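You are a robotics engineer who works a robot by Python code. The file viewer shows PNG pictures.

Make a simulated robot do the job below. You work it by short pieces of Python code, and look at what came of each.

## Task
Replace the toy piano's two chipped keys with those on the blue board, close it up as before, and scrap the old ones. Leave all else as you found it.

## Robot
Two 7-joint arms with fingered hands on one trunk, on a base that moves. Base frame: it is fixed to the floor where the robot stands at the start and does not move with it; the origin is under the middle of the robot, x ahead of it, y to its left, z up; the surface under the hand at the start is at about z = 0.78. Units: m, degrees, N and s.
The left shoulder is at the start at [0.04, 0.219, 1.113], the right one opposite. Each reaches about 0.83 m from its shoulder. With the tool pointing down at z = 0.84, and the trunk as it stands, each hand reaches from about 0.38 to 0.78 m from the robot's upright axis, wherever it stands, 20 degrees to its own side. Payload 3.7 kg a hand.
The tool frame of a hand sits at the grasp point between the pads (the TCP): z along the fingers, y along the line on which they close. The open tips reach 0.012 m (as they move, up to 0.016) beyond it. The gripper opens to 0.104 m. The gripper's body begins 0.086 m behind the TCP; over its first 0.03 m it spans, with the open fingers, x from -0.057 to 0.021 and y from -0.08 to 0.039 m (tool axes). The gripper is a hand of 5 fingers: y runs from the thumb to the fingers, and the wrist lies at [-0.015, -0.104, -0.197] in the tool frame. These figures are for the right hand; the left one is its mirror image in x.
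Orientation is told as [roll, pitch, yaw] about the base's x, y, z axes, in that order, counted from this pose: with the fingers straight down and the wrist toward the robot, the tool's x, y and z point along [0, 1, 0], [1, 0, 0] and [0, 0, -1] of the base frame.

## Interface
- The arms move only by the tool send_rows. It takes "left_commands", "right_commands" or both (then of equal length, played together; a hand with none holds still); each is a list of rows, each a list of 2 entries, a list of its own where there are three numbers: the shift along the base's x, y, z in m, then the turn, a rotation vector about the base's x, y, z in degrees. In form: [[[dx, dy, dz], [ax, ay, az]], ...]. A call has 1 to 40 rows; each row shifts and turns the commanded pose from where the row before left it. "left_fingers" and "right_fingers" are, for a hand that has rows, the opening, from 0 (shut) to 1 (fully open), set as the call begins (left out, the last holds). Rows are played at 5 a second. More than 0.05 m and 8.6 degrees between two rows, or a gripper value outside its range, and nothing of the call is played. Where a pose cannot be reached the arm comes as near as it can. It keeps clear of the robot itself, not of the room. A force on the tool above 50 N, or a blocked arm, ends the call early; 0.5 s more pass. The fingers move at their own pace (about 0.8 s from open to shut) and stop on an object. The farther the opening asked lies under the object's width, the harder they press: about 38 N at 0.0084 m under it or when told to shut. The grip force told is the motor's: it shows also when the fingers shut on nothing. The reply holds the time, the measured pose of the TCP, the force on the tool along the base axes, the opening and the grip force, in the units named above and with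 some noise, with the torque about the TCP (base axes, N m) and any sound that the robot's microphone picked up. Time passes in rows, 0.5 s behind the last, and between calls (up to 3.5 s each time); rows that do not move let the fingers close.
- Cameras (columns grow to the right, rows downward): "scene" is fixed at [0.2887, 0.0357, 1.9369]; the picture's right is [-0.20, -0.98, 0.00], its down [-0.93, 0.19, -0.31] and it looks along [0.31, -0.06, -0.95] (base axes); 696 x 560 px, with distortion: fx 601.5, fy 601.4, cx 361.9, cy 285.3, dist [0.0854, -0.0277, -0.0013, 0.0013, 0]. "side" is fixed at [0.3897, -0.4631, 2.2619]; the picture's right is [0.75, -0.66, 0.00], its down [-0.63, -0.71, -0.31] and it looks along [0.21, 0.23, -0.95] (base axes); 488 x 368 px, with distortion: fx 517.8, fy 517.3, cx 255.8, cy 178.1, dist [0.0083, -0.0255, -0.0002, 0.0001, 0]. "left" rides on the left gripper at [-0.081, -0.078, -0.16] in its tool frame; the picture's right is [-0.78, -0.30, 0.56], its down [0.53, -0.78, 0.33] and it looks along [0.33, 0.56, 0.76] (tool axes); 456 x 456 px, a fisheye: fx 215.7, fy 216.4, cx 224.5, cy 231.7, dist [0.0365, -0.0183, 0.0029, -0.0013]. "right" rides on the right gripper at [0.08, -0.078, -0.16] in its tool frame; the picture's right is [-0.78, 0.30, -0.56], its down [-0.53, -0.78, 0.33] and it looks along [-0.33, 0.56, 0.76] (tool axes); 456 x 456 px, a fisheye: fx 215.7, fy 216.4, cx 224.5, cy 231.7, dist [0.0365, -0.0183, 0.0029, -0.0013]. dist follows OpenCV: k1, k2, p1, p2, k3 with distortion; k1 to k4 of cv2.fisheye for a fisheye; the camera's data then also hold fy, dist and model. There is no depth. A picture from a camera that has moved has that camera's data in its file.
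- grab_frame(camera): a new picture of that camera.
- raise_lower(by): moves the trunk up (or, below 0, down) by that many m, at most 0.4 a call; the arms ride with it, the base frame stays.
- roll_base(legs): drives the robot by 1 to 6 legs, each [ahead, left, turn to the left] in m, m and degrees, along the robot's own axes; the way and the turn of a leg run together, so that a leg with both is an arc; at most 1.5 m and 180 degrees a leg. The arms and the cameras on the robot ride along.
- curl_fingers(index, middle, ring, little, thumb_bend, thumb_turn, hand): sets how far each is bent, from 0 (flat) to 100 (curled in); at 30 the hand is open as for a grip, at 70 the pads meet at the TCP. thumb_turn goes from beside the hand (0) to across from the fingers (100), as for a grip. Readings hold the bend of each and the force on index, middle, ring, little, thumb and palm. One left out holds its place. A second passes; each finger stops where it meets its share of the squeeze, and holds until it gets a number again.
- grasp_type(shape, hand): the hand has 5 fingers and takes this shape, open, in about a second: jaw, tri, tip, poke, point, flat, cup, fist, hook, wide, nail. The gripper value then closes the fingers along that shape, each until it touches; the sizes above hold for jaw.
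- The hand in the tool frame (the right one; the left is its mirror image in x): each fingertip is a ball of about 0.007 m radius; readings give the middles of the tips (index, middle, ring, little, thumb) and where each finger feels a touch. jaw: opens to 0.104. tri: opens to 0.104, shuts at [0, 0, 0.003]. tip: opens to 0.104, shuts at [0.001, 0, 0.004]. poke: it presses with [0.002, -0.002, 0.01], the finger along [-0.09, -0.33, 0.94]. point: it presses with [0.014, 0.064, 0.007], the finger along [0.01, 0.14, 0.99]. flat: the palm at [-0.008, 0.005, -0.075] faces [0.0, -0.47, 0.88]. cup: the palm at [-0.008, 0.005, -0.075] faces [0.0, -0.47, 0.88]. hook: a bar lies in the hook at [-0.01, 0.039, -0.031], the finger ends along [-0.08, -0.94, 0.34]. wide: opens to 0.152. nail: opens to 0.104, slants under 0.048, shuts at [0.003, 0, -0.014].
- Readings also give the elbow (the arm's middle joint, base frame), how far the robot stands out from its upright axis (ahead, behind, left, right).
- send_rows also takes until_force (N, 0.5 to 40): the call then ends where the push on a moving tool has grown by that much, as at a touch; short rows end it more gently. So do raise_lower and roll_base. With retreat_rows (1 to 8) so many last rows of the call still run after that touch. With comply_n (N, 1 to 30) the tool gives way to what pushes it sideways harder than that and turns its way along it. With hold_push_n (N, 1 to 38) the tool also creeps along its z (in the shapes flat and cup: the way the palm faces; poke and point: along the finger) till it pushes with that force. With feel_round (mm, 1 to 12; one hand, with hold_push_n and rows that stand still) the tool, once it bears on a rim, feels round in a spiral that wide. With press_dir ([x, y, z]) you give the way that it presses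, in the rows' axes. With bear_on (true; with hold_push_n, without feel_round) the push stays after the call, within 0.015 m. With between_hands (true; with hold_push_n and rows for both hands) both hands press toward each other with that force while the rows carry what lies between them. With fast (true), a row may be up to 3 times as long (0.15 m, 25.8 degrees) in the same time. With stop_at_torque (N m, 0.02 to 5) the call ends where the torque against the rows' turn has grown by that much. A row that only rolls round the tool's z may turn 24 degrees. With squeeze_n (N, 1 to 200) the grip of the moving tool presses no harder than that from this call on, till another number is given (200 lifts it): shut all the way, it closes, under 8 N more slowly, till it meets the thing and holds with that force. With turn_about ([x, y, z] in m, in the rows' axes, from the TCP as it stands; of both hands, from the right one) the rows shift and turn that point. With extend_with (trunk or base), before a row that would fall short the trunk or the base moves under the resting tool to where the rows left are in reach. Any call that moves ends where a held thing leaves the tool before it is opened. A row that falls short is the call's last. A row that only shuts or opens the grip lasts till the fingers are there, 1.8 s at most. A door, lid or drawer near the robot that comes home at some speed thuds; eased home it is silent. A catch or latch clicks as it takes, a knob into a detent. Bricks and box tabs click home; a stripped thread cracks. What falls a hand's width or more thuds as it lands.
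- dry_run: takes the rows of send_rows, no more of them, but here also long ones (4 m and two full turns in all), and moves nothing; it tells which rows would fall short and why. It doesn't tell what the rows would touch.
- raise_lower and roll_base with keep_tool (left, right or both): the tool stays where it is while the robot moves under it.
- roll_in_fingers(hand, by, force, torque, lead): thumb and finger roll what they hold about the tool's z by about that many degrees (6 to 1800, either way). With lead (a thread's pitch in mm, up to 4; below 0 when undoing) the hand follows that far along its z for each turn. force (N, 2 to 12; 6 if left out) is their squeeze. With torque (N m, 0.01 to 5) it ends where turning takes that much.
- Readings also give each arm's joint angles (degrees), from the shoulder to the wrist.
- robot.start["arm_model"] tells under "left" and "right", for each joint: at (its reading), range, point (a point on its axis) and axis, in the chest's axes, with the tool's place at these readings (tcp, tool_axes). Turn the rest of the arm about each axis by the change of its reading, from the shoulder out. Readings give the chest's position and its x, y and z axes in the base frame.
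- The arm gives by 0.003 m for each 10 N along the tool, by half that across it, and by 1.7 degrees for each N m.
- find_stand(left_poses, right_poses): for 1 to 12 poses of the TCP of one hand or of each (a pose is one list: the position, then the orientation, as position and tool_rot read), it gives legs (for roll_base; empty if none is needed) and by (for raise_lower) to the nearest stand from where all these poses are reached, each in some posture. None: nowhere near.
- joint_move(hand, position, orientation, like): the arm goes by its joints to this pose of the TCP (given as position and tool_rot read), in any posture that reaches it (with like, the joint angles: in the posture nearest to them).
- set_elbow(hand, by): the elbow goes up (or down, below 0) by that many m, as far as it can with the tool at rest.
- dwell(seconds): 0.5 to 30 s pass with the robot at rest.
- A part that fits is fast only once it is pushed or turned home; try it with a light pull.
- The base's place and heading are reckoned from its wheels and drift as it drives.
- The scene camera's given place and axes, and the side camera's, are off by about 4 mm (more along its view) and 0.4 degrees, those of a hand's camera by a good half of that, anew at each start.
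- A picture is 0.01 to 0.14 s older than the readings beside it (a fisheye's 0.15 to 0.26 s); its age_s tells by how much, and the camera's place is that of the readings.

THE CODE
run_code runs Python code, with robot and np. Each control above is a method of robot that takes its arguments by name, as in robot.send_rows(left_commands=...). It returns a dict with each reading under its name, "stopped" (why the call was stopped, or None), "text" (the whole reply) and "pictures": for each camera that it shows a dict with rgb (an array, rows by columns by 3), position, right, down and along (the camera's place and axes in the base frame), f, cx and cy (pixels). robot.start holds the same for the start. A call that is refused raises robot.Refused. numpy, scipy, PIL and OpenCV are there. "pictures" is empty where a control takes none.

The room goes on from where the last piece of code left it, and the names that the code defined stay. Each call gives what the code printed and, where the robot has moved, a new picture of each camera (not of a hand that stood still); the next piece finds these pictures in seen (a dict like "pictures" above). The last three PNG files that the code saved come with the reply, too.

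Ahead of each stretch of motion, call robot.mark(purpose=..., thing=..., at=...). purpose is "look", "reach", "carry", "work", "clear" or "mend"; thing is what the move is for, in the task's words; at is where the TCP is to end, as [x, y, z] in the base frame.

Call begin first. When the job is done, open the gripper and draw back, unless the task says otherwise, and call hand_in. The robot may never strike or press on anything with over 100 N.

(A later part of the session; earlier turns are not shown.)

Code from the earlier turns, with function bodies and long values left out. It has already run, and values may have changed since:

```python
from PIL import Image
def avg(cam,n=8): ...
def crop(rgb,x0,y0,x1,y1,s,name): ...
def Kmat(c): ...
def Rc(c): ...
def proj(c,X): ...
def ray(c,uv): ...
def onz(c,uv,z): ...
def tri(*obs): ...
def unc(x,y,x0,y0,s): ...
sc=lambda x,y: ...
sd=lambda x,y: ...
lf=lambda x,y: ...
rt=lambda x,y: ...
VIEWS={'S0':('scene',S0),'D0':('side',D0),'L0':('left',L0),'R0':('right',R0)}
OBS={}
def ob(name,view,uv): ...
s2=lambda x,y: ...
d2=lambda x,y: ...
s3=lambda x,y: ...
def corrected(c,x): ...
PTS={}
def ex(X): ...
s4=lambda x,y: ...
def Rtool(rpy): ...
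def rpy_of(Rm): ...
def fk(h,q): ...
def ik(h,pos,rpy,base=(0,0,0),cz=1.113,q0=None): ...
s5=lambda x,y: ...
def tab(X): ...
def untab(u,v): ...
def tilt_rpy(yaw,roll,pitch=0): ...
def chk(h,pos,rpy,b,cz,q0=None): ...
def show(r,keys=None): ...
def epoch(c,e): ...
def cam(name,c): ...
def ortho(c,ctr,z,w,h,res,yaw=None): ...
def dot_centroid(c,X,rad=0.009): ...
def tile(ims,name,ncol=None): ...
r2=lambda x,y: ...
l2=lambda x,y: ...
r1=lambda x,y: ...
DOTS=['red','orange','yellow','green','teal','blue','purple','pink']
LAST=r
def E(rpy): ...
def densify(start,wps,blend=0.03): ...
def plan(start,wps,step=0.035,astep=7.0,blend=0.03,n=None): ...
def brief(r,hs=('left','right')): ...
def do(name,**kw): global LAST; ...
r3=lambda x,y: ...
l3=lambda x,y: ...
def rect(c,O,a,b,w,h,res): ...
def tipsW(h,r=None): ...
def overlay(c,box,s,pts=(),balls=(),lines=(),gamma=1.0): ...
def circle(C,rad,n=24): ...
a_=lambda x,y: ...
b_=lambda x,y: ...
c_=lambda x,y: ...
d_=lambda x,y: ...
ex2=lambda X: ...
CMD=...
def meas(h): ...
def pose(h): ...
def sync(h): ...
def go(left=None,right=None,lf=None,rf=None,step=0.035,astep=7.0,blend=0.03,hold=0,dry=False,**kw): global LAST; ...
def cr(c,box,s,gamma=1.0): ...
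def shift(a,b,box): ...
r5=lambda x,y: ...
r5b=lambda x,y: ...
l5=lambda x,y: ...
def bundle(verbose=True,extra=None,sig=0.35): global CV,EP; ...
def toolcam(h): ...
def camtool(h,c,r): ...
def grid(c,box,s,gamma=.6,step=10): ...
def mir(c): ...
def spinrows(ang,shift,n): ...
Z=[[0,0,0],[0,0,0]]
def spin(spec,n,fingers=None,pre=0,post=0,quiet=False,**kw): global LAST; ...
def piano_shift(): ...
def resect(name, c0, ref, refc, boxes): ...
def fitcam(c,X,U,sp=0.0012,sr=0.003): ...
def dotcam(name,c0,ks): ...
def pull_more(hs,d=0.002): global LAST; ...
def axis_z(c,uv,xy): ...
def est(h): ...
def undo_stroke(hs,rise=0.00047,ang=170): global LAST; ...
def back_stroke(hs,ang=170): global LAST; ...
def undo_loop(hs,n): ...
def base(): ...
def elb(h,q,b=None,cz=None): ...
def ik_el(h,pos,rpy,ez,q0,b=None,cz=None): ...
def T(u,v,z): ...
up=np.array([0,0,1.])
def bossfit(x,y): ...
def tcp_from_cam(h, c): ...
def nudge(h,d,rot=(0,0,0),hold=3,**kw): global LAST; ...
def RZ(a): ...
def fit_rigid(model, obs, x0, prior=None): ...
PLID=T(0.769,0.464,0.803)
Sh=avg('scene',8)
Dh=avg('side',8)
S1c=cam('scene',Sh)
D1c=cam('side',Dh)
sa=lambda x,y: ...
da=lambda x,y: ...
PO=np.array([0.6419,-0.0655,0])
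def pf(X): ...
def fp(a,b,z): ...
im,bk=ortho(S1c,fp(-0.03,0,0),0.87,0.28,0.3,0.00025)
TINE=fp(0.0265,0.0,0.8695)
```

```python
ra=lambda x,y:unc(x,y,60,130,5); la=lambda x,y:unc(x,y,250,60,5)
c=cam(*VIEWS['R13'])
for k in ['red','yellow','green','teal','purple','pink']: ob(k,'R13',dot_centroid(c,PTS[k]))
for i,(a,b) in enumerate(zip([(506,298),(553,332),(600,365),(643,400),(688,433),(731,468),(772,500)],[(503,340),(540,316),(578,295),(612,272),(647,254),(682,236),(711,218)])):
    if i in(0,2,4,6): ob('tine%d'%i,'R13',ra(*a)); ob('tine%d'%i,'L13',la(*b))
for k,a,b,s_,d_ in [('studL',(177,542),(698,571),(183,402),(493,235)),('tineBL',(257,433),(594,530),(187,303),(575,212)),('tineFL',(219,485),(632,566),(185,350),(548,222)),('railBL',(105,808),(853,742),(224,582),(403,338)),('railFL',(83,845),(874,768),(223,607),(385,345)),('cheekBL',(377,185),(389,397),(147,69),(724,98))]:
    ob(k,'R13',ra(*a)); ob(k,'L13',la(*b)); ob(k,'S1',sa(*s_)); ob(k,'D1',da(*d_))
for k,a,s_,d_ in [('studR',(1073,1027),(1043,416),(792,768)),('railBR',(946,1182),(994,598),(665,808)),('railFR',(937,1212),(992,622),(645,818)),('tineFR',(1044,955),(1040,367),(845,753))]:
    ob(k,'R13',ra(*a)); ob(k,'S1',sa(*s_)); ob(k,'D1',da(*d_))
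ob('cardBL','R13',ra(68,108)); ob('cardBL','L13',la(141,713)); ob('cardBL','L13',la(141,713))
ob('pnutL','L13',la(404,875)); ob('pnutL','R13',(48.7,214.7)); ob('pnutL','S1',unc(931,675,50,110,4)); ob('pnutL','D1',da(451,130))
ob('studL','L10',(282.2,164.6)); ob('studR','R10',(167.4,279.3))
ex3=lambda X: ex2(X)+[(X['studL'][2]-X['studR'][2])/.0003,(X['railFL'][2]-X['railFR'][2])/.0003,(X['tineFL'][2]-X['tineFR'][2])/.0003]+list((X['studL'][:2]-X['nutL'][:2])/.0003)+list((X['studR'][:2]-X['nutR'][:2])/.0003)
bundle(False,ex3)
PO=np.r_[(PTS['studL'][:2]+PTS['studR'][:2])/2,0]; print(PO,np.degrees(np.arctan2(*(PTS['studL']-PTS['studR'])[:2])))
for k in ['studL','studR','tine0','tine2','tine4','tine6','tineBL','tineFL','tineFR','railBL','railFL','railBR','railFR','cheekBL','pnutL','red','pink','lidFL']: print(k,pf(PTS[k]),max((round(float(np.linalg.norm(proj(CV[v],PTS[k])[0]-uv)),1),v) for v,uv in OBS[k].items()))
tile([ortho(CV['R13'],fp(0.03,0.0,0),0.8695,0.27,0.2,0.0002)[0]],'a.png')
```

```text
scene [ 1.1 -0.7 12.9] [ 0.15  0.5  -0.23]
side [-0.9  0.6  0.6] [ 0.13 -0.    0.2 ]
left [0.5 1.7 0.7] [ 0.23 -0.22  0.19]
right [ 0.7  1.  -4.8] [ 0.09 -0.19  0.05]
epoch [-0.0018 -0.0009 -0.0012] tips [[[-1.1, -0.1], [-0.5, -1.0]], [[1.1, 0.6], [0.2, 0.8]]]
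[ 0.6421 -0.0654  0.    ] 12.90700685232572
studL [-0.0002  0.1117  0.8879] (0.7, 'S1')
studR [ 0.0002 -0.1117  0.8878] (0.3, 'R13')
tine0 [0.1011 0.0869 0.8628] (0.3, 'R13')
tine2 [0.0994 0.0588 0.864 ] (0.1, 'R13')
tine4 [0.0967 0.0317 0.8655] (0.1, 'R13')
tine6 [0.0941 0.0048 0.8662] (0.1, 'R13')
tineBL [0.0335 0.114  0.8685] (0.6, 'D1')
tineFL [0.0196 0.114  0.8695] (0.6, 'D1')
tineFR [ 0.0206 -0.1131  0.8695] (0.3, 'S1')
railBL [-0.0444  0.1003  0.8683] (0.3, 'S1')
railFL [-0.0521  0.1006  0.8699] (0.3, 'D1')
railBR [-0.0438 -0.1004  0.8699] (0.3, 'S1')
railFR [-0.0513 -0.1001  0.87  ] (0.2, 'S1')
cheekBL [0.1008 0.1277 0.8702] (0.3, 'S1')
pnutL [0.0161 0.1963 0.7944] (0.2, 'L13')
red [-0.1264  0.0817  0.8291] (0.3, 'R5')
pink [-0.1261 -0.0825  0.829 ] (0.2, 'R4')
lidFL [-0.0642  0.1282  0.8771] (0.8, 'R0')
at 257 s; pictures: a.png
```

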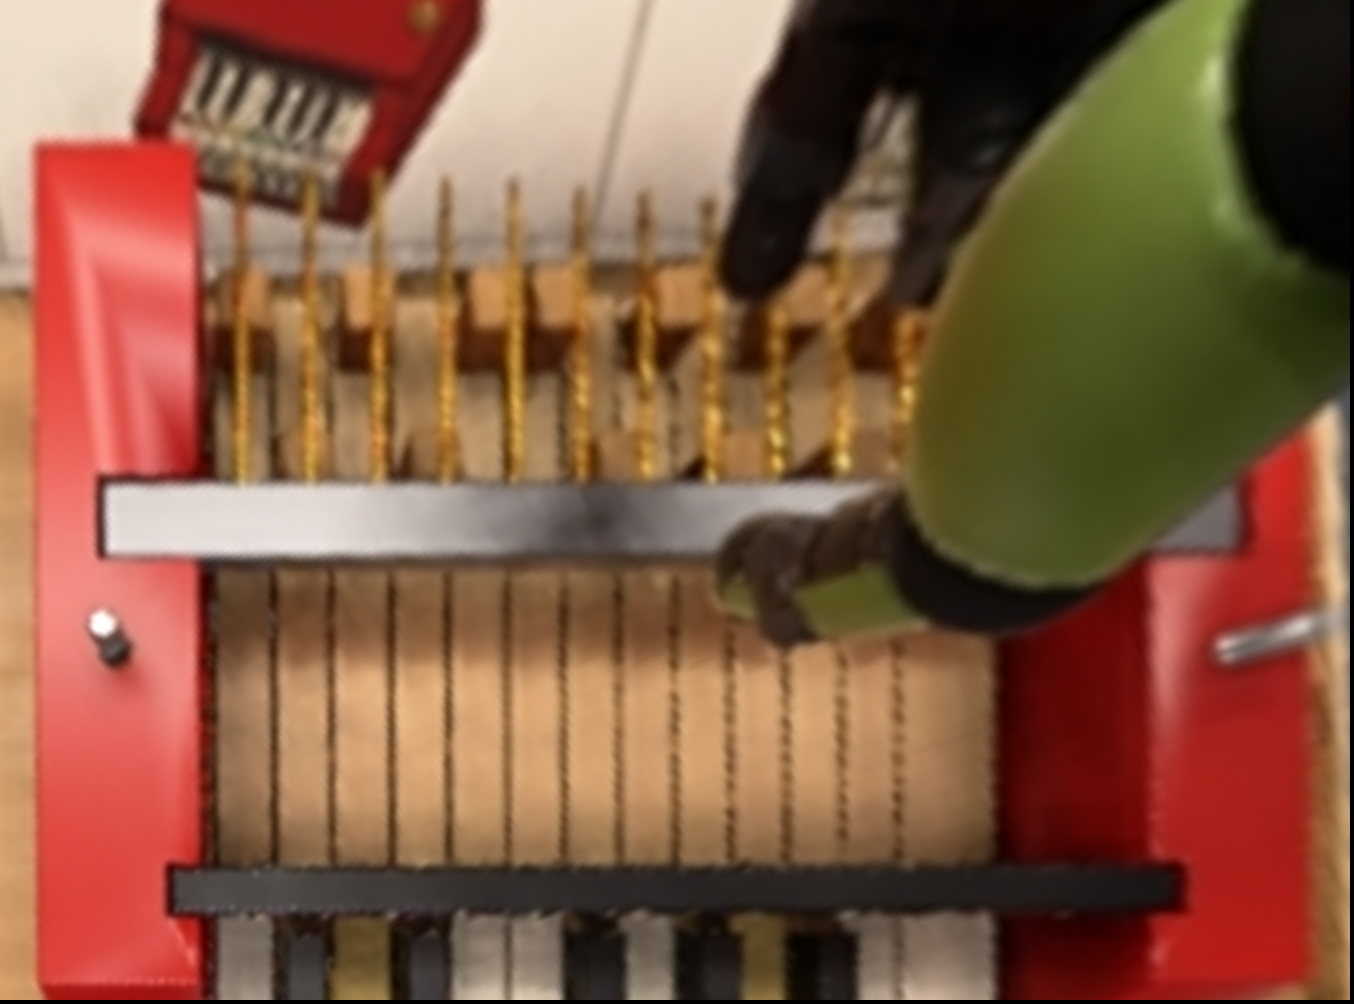

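```python
def PR(pitch,yaw=-13.,roll=0.): return tilt_rpy(yaw,roll,pitch)
do('grasp_type',shape='tri',hand='right')
go(right=[(fp(0.026,0.004,0.888),PR(-16))],rf=0.22,astep=4,squeeze_n=20)
print(LAST['right_fingertips'])
go(right=[(fp(0.026,0.004,0.865),PR(-16))],step=0.005,until_force=2)
Rc_=avg('right',4); cR=dotcam('right',Rc_,['red','yellow','green','teal']); tr=tipsW('right'); print([pf(t) for t in tr[[0,1,4]]],pf(tcp_from_cam('right',cR)[0]))
tile([overlay(cR,(150,200,290,330),8,balls=tr[[0,1,4]],gamma=.7)],'a.png')
```

```text
t 257.8 stopped: None
  right [0.6682, -0.0711, 0.915] [-0.1, -0.2, -12.7] F [0.1, 0.6, -0.4] T [-0.03, 0.0, 0.0] gap 0.0955 grip 0.1 ff [0.1, 0.0, 0.1, 0.0, 0.1, 0.1]
    q [60.9, 21.8, -53.7, 107.4, 28.1, -111.2, 68.8] elbow(tab) [ 0.525 -0.196  0.978] chest z 1.1125
t 259.6 stopped: None
  right [0.6697, -0.067, 0.8881] [-0.2, -16.2, -12.9] F [-0.7, -0.3, 0.4] T [-0.03, 0.01, -0.01] gap 0.0223 grip 0.1 ff [0.0, 0.1, 0.1, 0.0, 0.0, 0.0]
    q [56.1, 24.2, -64.1, 115.0, 8.8, -106.1, 75.5] elbow(tab) [ 0.513 -0.212  0.954] chest z 1.1125
  >> right joints allow a turn about the tool's z of: [10.0, -250.0]
    right meas-cmd mm [1.4 0.4 0.1] [-0.2 -0.2  0.1]
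[[0.0089, 0.0173, 0.0035], [-0.0094, 0.0182, 0.0042], [-0.0248, -0.0068, -0.0561], [-0.0372, -0.0075, -0.0622], [0.0002, -0.0187, 0.0028]]
t 261.6 stopped: stopped in row 7 (right hand): the force on the tool changed by as much as was asked; the commanded pose now lies on the row's line, as far along as the tool got
  right [0.6697, -0.0674, 0.8668] [-0.3, -16.1, -12.9] F [0.8, 0.2, 0.9] T [0.01, -0.01, -0.01] gap 0.0219 grip 0.1 ff [0.2, 0.1, 0.0, 0.0, 0.0, 0.0]
    q [54.3, 25.0, -66.3, 114.0, 7.0, -103.4, 77.3] elbow(tab) [ 0.508 -0.219  0.948] chest z 1.1133
  >> right joints allow a turn about the tool's z of: [20.0, -250.0]
  >> stopped in row 7 (right hand): the force on the tool changed by as much as was asked; the commanded pose now lies on the row's line, as far along as the tool got
    right meas-cmd mm [ 1.4 -0.   0.2] [-0.3 -0.1  0.1]
[array([0.047 , 0.0129, 0.8682]), array([ 0.046 , -0.0051,  0.8679]), array([0.0085, 0.0043, 0.8591])] [0.0274 0.004  0.8664]
at 262 s; pictures: scene, right, side, a.png
```

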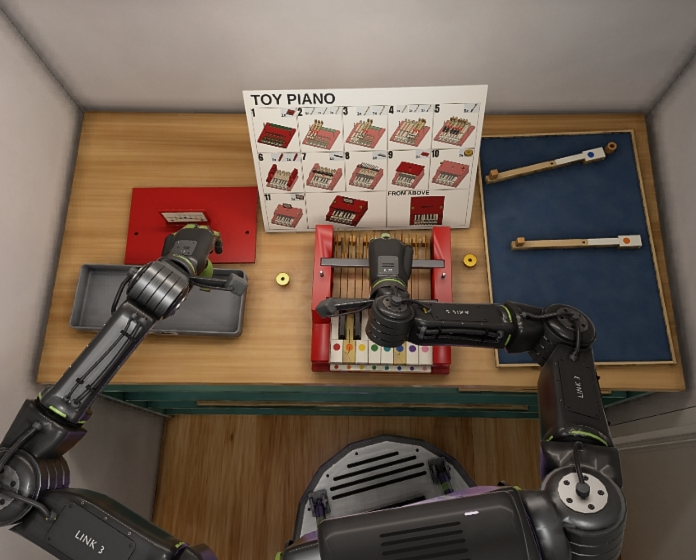

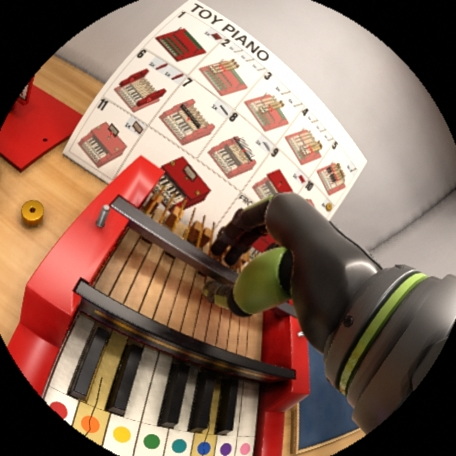

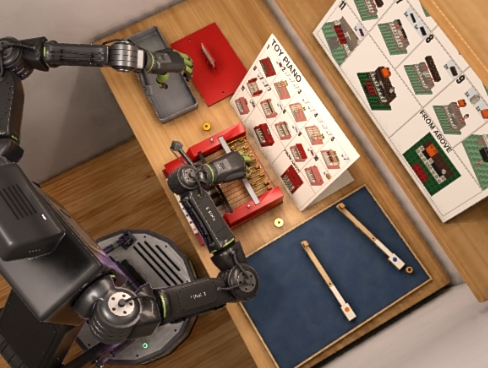

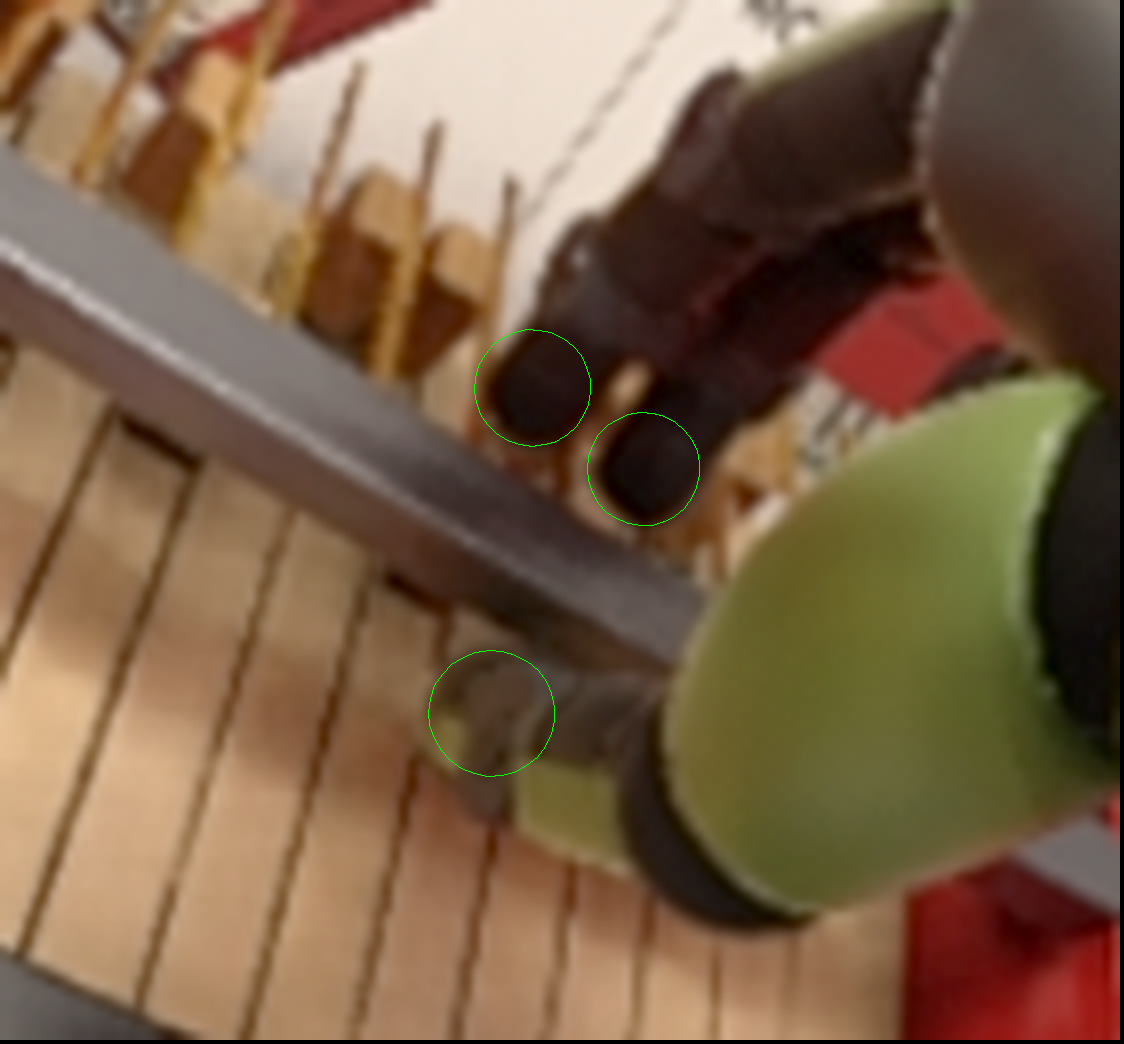

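```python
CMD['right']=[fp(0.0274,0.004,0.8665),PR(-16)]
go(right=[(fp(0.0267,0.004,0.8678),PR(-10))],rf=0,hold=4,squeeze_n=22)
tr=tipsW('right'); print([pf(t) for t in tr[[0,1,4]]])
TINE_REF=avg('right',4); cT=dotcam('right',TINE_REF,['red','yellow','green','teal']); print(pf(tcp_from_cam('right',cT)[0]),tcp_from_cam('right',cT)[1])
crop(TINE_REF['rgb'],70,170,330,400,5,'a.png')
```

```text
t 263.1 stopped: None
  right [0.6675, -0.0659, 0.8722] [0.2, -10.4, -13.0] F [-0.5, -0.4, 7.7] T [0.01, -0.16, -0.02] gap 0.0092 grip 14.2 ff [11.7, 8.3, 0.0, 0.0, 14.9, 0.0]
    q [55.2, 24.1, -62.3, 112.1, 13.9, -104.6, 75.0] elbow(tab) [ 0.513 -0.214  0.952] chest z 1.1134
  >> left_mean force: [0.06, 0.15, -0.09]
  >> right_mean force: [0.95, -0.86, 4.53]
  >> right_touch: [[0.0088, 0.0093, 0.0076], [-0.0065, 0.0085, 0.0092], -, -, [0.0004, -0.0067, 0.0042]]
  >> right joints allow a turn about the tool's z of: [20.0, -240.0]
    right meas-cmd mm [-1.5  1.6  4.4] [ 0.2 -0.4  0. ]
[array([0.0366, 0.0146, 0.8704]), array([ 0.0354, -0.0036,  0.8718]), array([0.0141, 0.005 , 0.8675])]
[0.0268 0.0063 0.8729] [  0.1116 -10.4875 -12.9483]
at 263 s; pictures: scene, right, side, a.png
```

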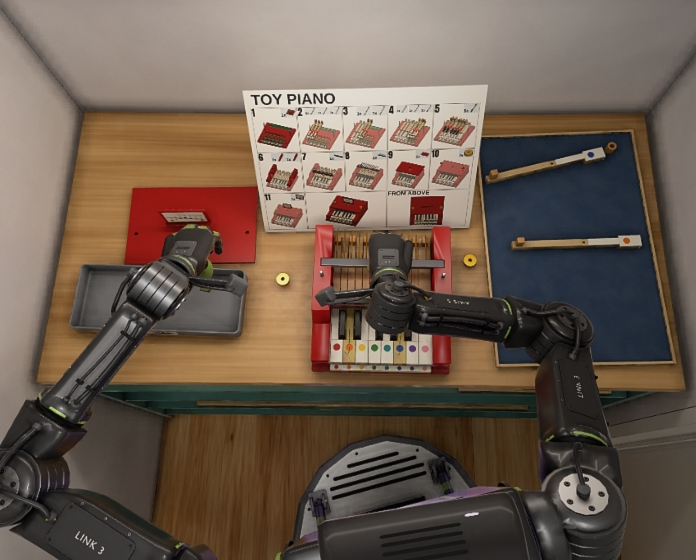

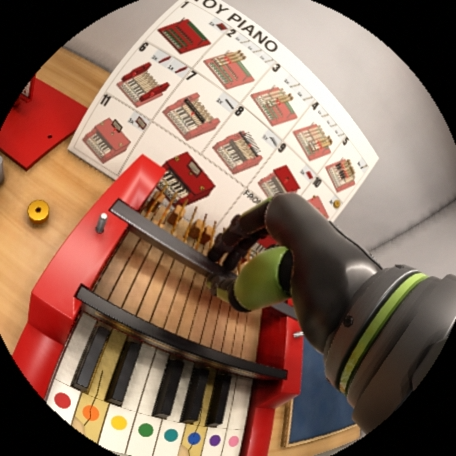

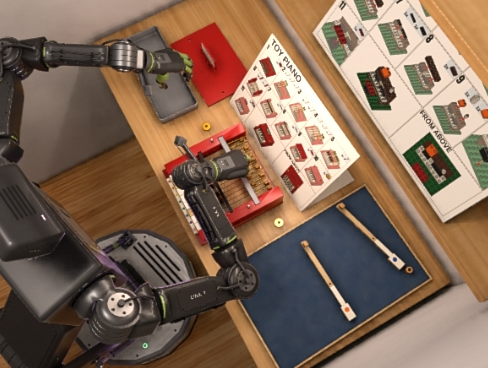

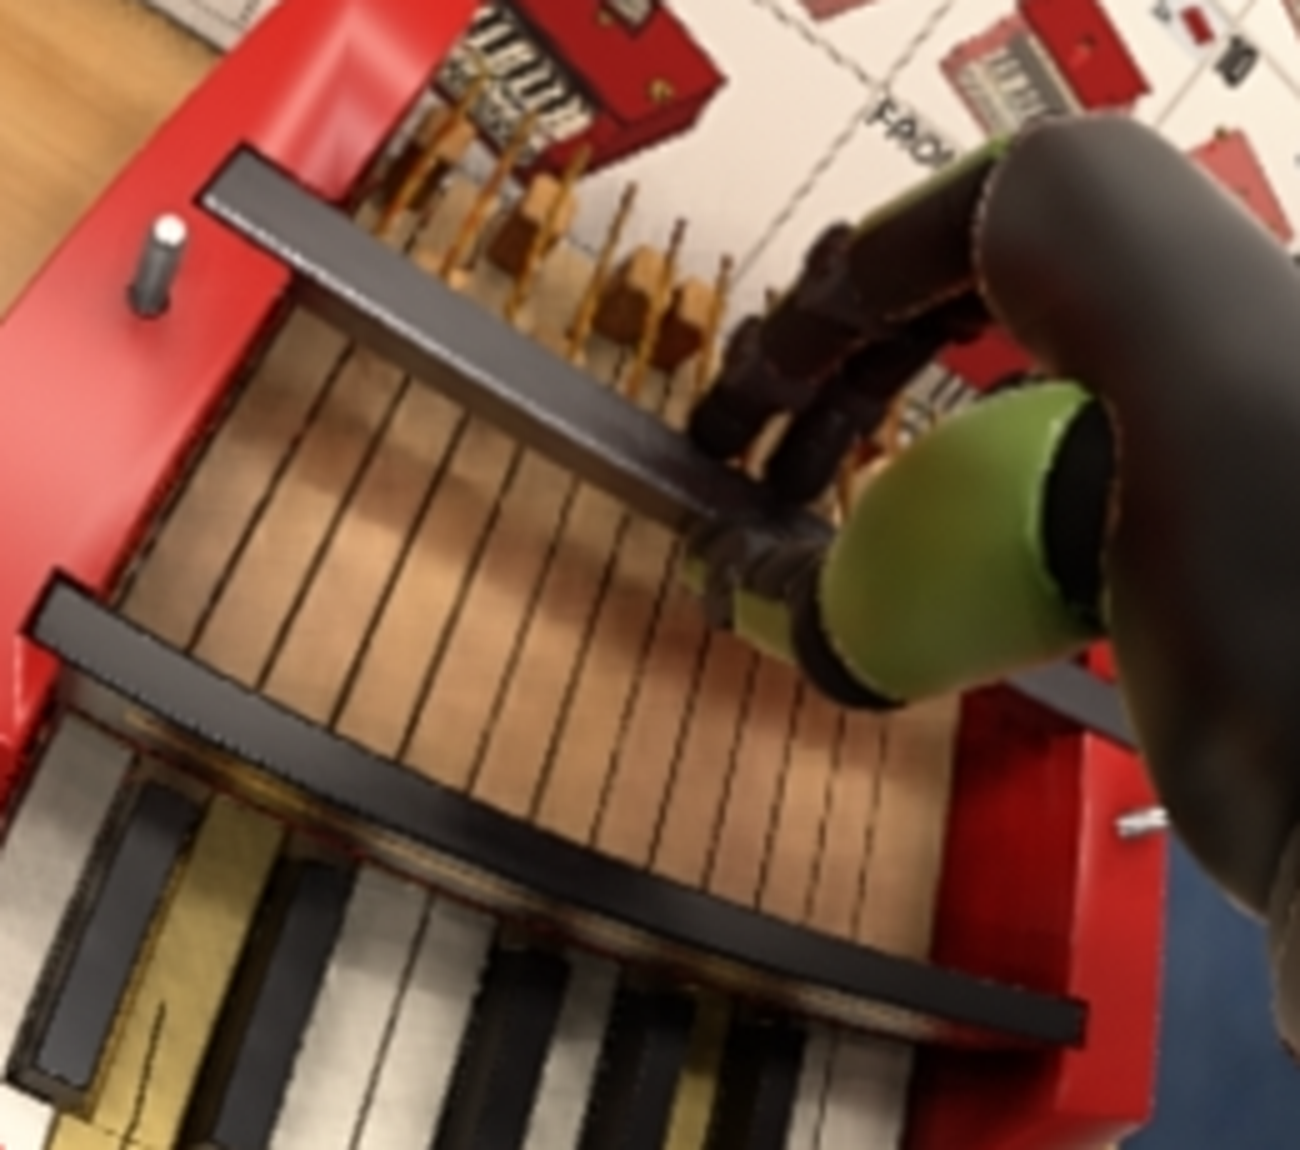

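```python
robot.mark(purpose="carry",thing="tine bar: lift out of its slots",at=(TINE+0.03*up).tolist())
do('send_rows',right_commands=[[[0,0.0008,0.004],[0,0,0]],[[0,0.0004,0.003],[0,0,0]],[[0,0,0.003],[0,0,0]],Z,Z,Z])
tr=tipsW('right'); print([pf(t) for t in tr[[0,1,4]]],LAST['right_fingertips'])
Rd=avg('right',4); c=dotcam('right',Rd,['red','yellow','green','teal']); print(pf(tcp_from_cam('right',c)[0]))
crop(Rd['rgb'],70,170,330,400,5,'a.png')
```

```text
t 264.5 stopped: stopped in row 5 (right hand): the held thing left the tool; the commanded pose is now the measured one
  right [0.6684, -0.0657, 0.88] [-0.1, -10.0, -12.8] F [-0.2, 0.0, 0.8] T [0.0, 0.01, -0.01] gap 0.0036 grip 21.5 ff [0.0, 0.0, 0.0, 0.1, 0.0, 0.0]
    q [56.0, 23.7, -61.6, 112.3, 14.8, -105.9, 74.4] elbow(tab) [ 0.514 -0.211  0.954] chest z 1.1125
  >> left_mean force: [0.19, 0.1, 0.28]
  >> right_mean force: [-0.49, 0.25, 1.19]
  >> right joints allow a turn about the tool's z of: [90.0, -240.0]
  >> stopped in row 5 (right hand): the held thing left the tool; the commanded pose is now the measured one
[array([0.0301, 0.0151, 0.8774]), array([ 0.0306, -0.0033,  0.8803]), array([0.0255, 0.0053, 0.8813])] [[0.0094, 0.0039, 0.0033], [-0.009, 0.0049, 0.0006], [-0.0251, -0.0053, -0.0647], [-0.0373, -0.0067, -0.0692], [-0.0003, 0.0, -0.0013]]
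[0.0259 0.0066 0.8803]
at 265 s; pictures: scene, right, side, a.png
```

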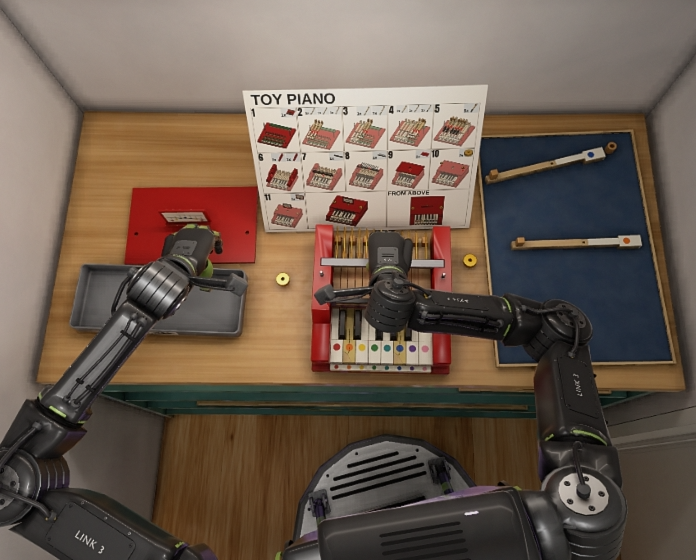

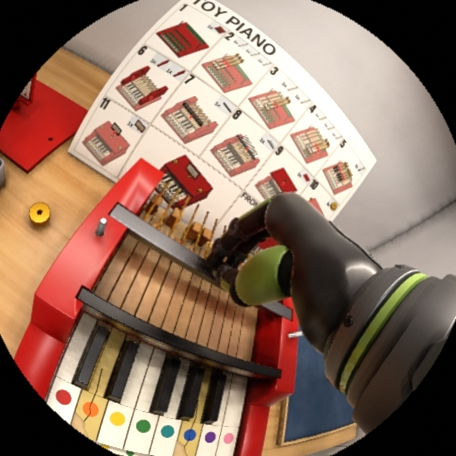

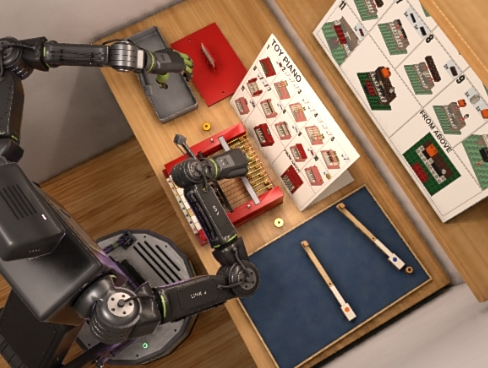

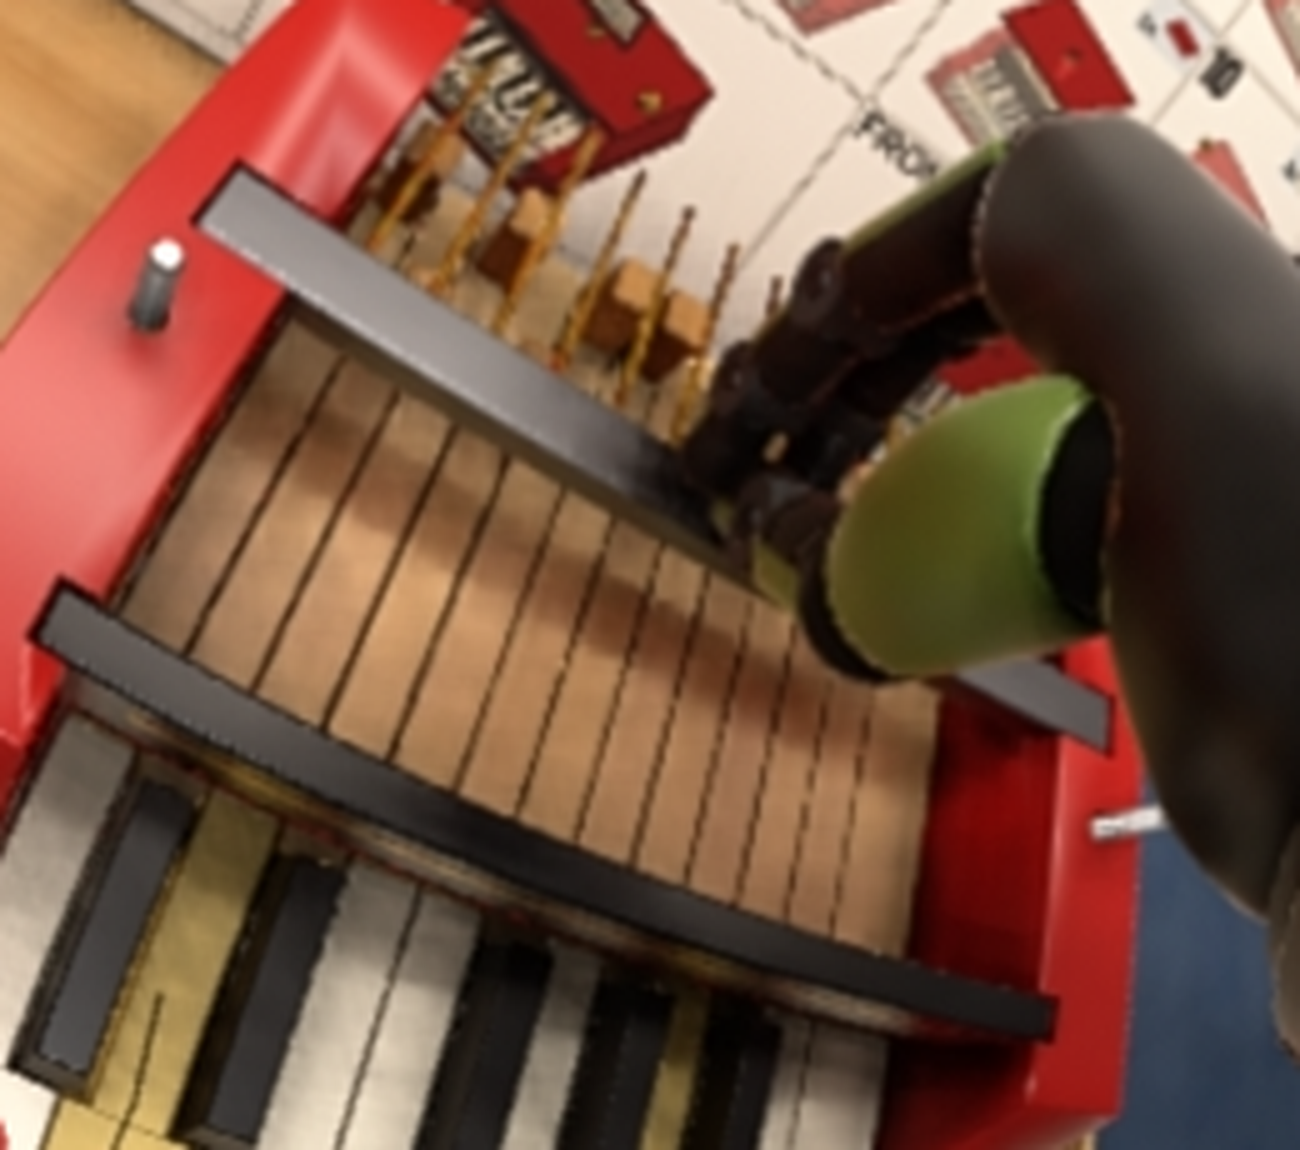

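```python
CMD['right']=[fp(0.026,0.0064,0.8802),PR(-10)]
robot.mark(purpose="mend",thing="tine bar: new grip with the nails",at=fp(0.0268,-0.002,0.89).tolist())
go(right=[(fp(0.0268,-0.002,0.892),PR(0))],rf=0.2,astep=5)
do('grasp_type',shape='nail',hand='right'); print(LAST['right_fingertips'],LAST['right_bend'])
do('send_rows',right_commands=[Z],right_fingers=0.25); print(LAST['right_fingertips'],LAST['right_bend'])
Re=avg('right',4); cR=dotcam('right',Re,['red','yellow','green','teal']); tr=tipsW('right'); print([pf(t) for t in tr[[0,4]]],pf(tcp_from_cam('right',cR)[0]))
Le=avg('left',4)
tile([overlay(cR,(170,200,300,330),8,balls=tr[[0,4]],gamma=.5)],'a.png')
tile([overlay(cam('left',Le),(370,60,456,150),10,balls=tr[[0,4]],gamma=.5)],'b.png')
```

```text
t 265.7 stopped: None
  right [0.6667, -0.0737, 0.8919] [-0.1, 0.0, -12.9] F [0.2, -0.6, 0.5] T [0.0, 0.04, 0.03] gap 0.0203 grip 0.2 ff [0.0, 0.0, 0.0, 0.0, 0.0, 0.1]
    q [57.9, 23.1, -54.9, 108.0, 26.3, -108.5, 69.8] elbow(tab) [ 0.517 -0.21   0.965] chest z 1.1125
  >> right joints allow a turn about the tool's z of: [110.0, -220.0]
    right meas-cmd mm [-1.1 -0.3 -0.1] [-0.1  0.   0.1]
t 266.6 stopped: None
  right [0.6667, -0.0736, 0.8919] [-0.1, -0.1, -12.9] F [-0.1, 0.3, -0.3] T [-0.01, -0.02, -0.03] gap 0.0935 grip 0.1 ff [0.1, 0.1, 0.0, 0.1, 0.1, 0.0]
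    q [57.9, 23.1, -55.0, 108.0, 26.2, -108.5, 69.8] elbow(tab) [ 0.517 -0.21   0.965] chest z 1.1125
[[0.0003, 0.058, 0.0023], [-0.0085, -0.0027, -0.0454], [-0.0249, -0.0072, -0.0548], [-0.0357, -0.0083, -0.0619], [0.0004, -0.058, 0.0017]] [31.0, 91.0, 95.0, 96.0, 34.0, 97.0]
t 268.8 stopped: None
  right [0.6667, -0.0736, 0.8918] [-0.1, -0.1, -12.9] F [-0.2, 0.1, -0.1] T [0.0, 0.01, 0.01] gap 0.0251 grip 0.0 ff [0.0, 0.0, 0.0, 0.0, 0.0, 0.0]
    q [57.9, 23.1, -55.0, 108.0, 26.2, -108.5, 69.8] elbow(tab) [ 0.517 -0.21   0.965] chest z 1.1125
  >> left_mean force: [-0.06, 0.01, 0.11]
  >> right_mean force: [0.07, 0.07, 0.07]
  >> right joints allow a turn about the tool's z of: [110.0, -220.0]
[[0.002, 0.0185, -0.0141], [-0.0088, -0.0043, -0.0477], [-0.0249, -0.0072, -0.0548], [-0.0368, -0.0074, -0.0621], [0.0016, -0.0201, -0.0145]] [72.0, 93.0, 95.0, 96.0, 50.0, 100.0]
[array([ 0.0443, -0.0004,  0.9059]), array([ 0.0057, -0.0008,  0.9063])] [ 0.0269 -0.0021  0.8909]
at 269 s; pictures: scene, right, side, a.png, b.png
```

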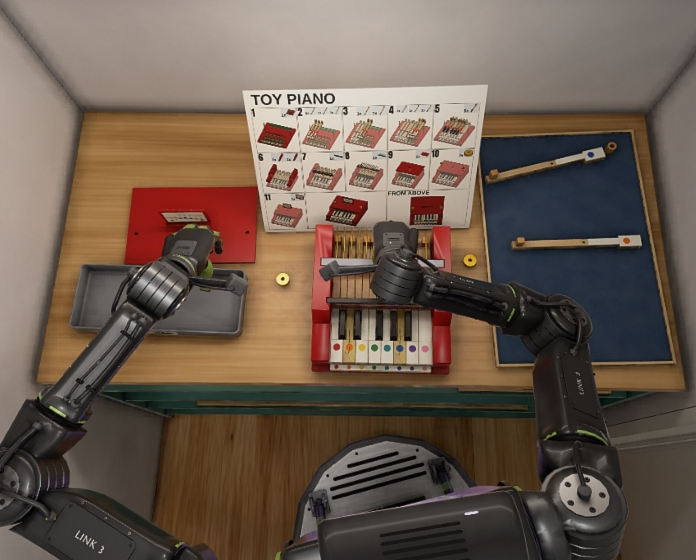

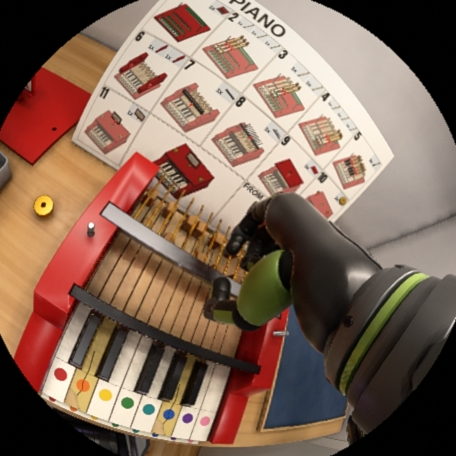

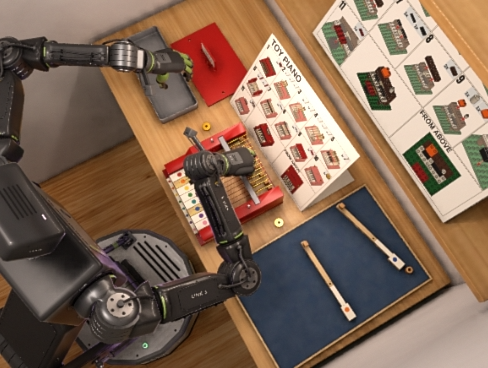

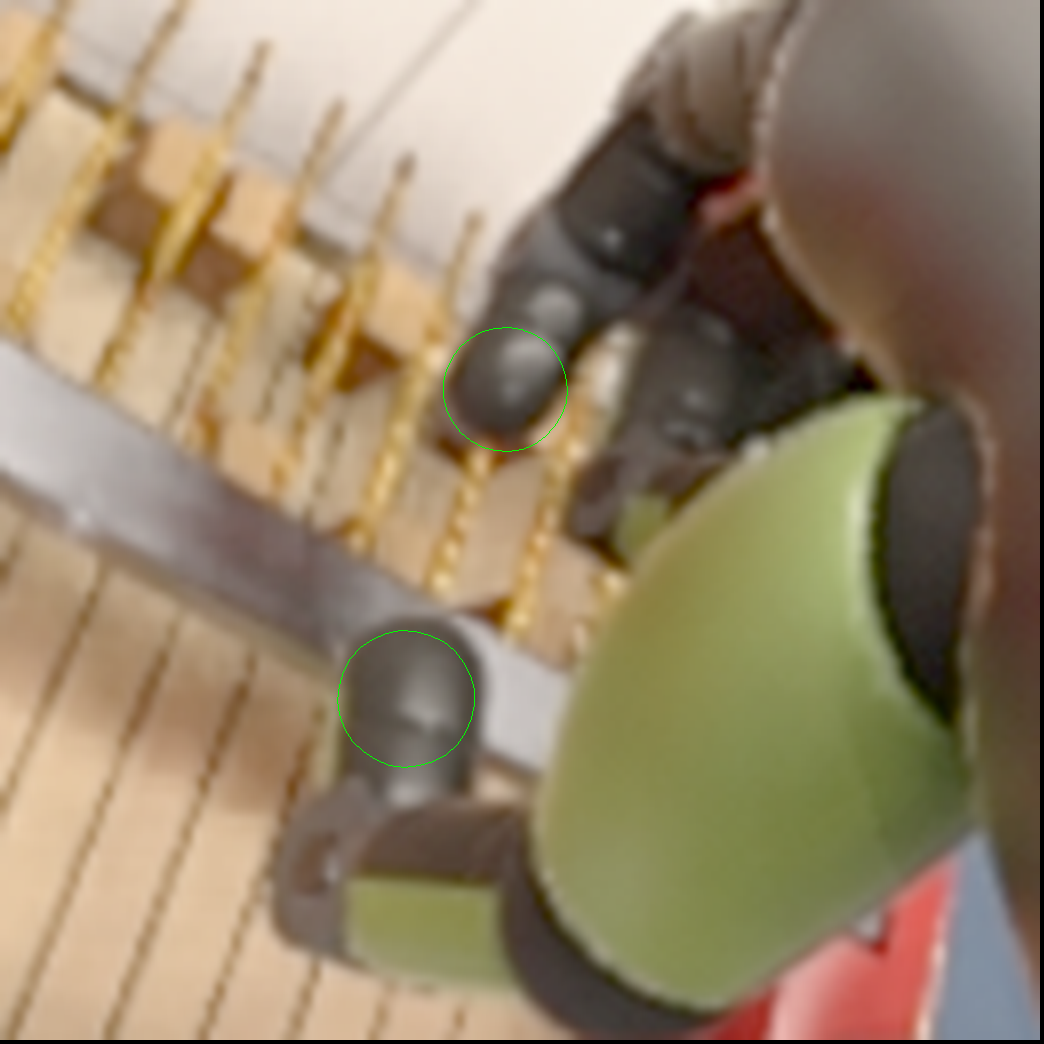

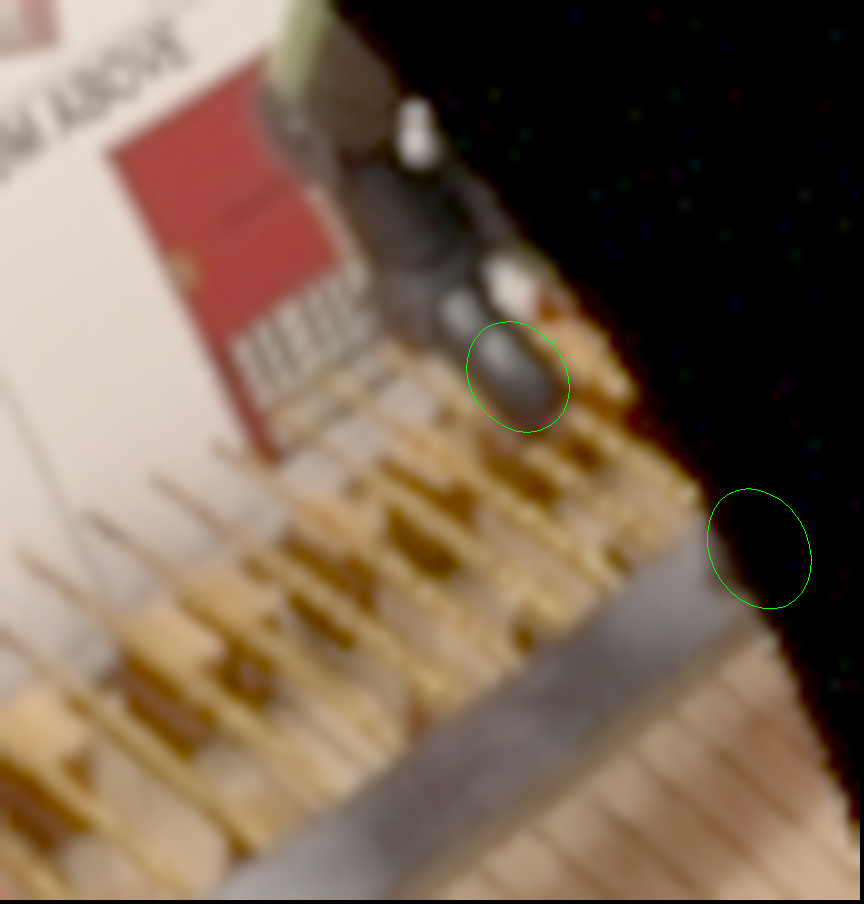

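```python
CMD['right']=[fp(0.0265,-0.0022,0.8915),PR(0)]
robot.mark(purpose="reach",thing="tine bar",at=fp(0.0275,-0.0043,0.851).tolist())
go(right=[(fp(0.0275,-0.0043,0.866),PR(0)),(fp(0.0275,-0.0043,0.849),PR(0))],step=0.006,until_force=2.5,blend=0.002)
Rf=avg('right',4); cR=dotcam('right',Rf,['yellow','green','teal','purple']); tr=tipsW('right'); print([pf(t) for t in tr[[0,4]]],pf(tcp_from_cam('right',cR)[0]))
Lf=avg('left',4)
tile([overlay(cR,(170,200,300,330),8,balls=tr[[0,4]],gamma=.5)],'a.png')
tile([overlay(cam('left',Lf),(350,80,456,190),9,balls=tr[[0,4]],gamma=.5)],'b.png')
```

```text
t 271.5 stopped: stopped in row 9 (right hand): the force on the tool changed by as much as was asked; the commanded pose now lies on the row's line, as far along as the tool got
  right [0.667, -0.0776, 0.8514] [0.0, -0.1, -13.0] F [-0.8, -0.4, 0.8] T [0.02, 0.02, -0.02] gap 0.0257 grip 0.1 ff [1.7, 0.0, 0.1, 0.0, 0.0, 0.0]
    q [53.5, 24.3, -56.9, 107.1, 22.7, -103.6, 70.6] elbow(tab) [ 0.509 -0.216  0.946] chest z 1.1125
  >> right_touch: [[0.0037, 0.02, -0.0103], -, -, -, -]
  >> right joints allow a turn about the tool's z of: [100.0, -220.0]
  >> stopped in row 9 (right hand): the force on the tool changed by as much as was asked; the commanded pose now lies on the row's line, as far along as the tool got
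    right meas-cmd mm [-0.9 -1.8 -0.2] [ 0.  -0.1  0. ]
[array([ 0.0476, -0.0043,  0.8656]), array([ 0.0062, -0.005 ,  0.8674])] [ 0.0276 -0.0045  0.8511]
at 271 s; pictures: scene, right, side, a.png, b.png
```

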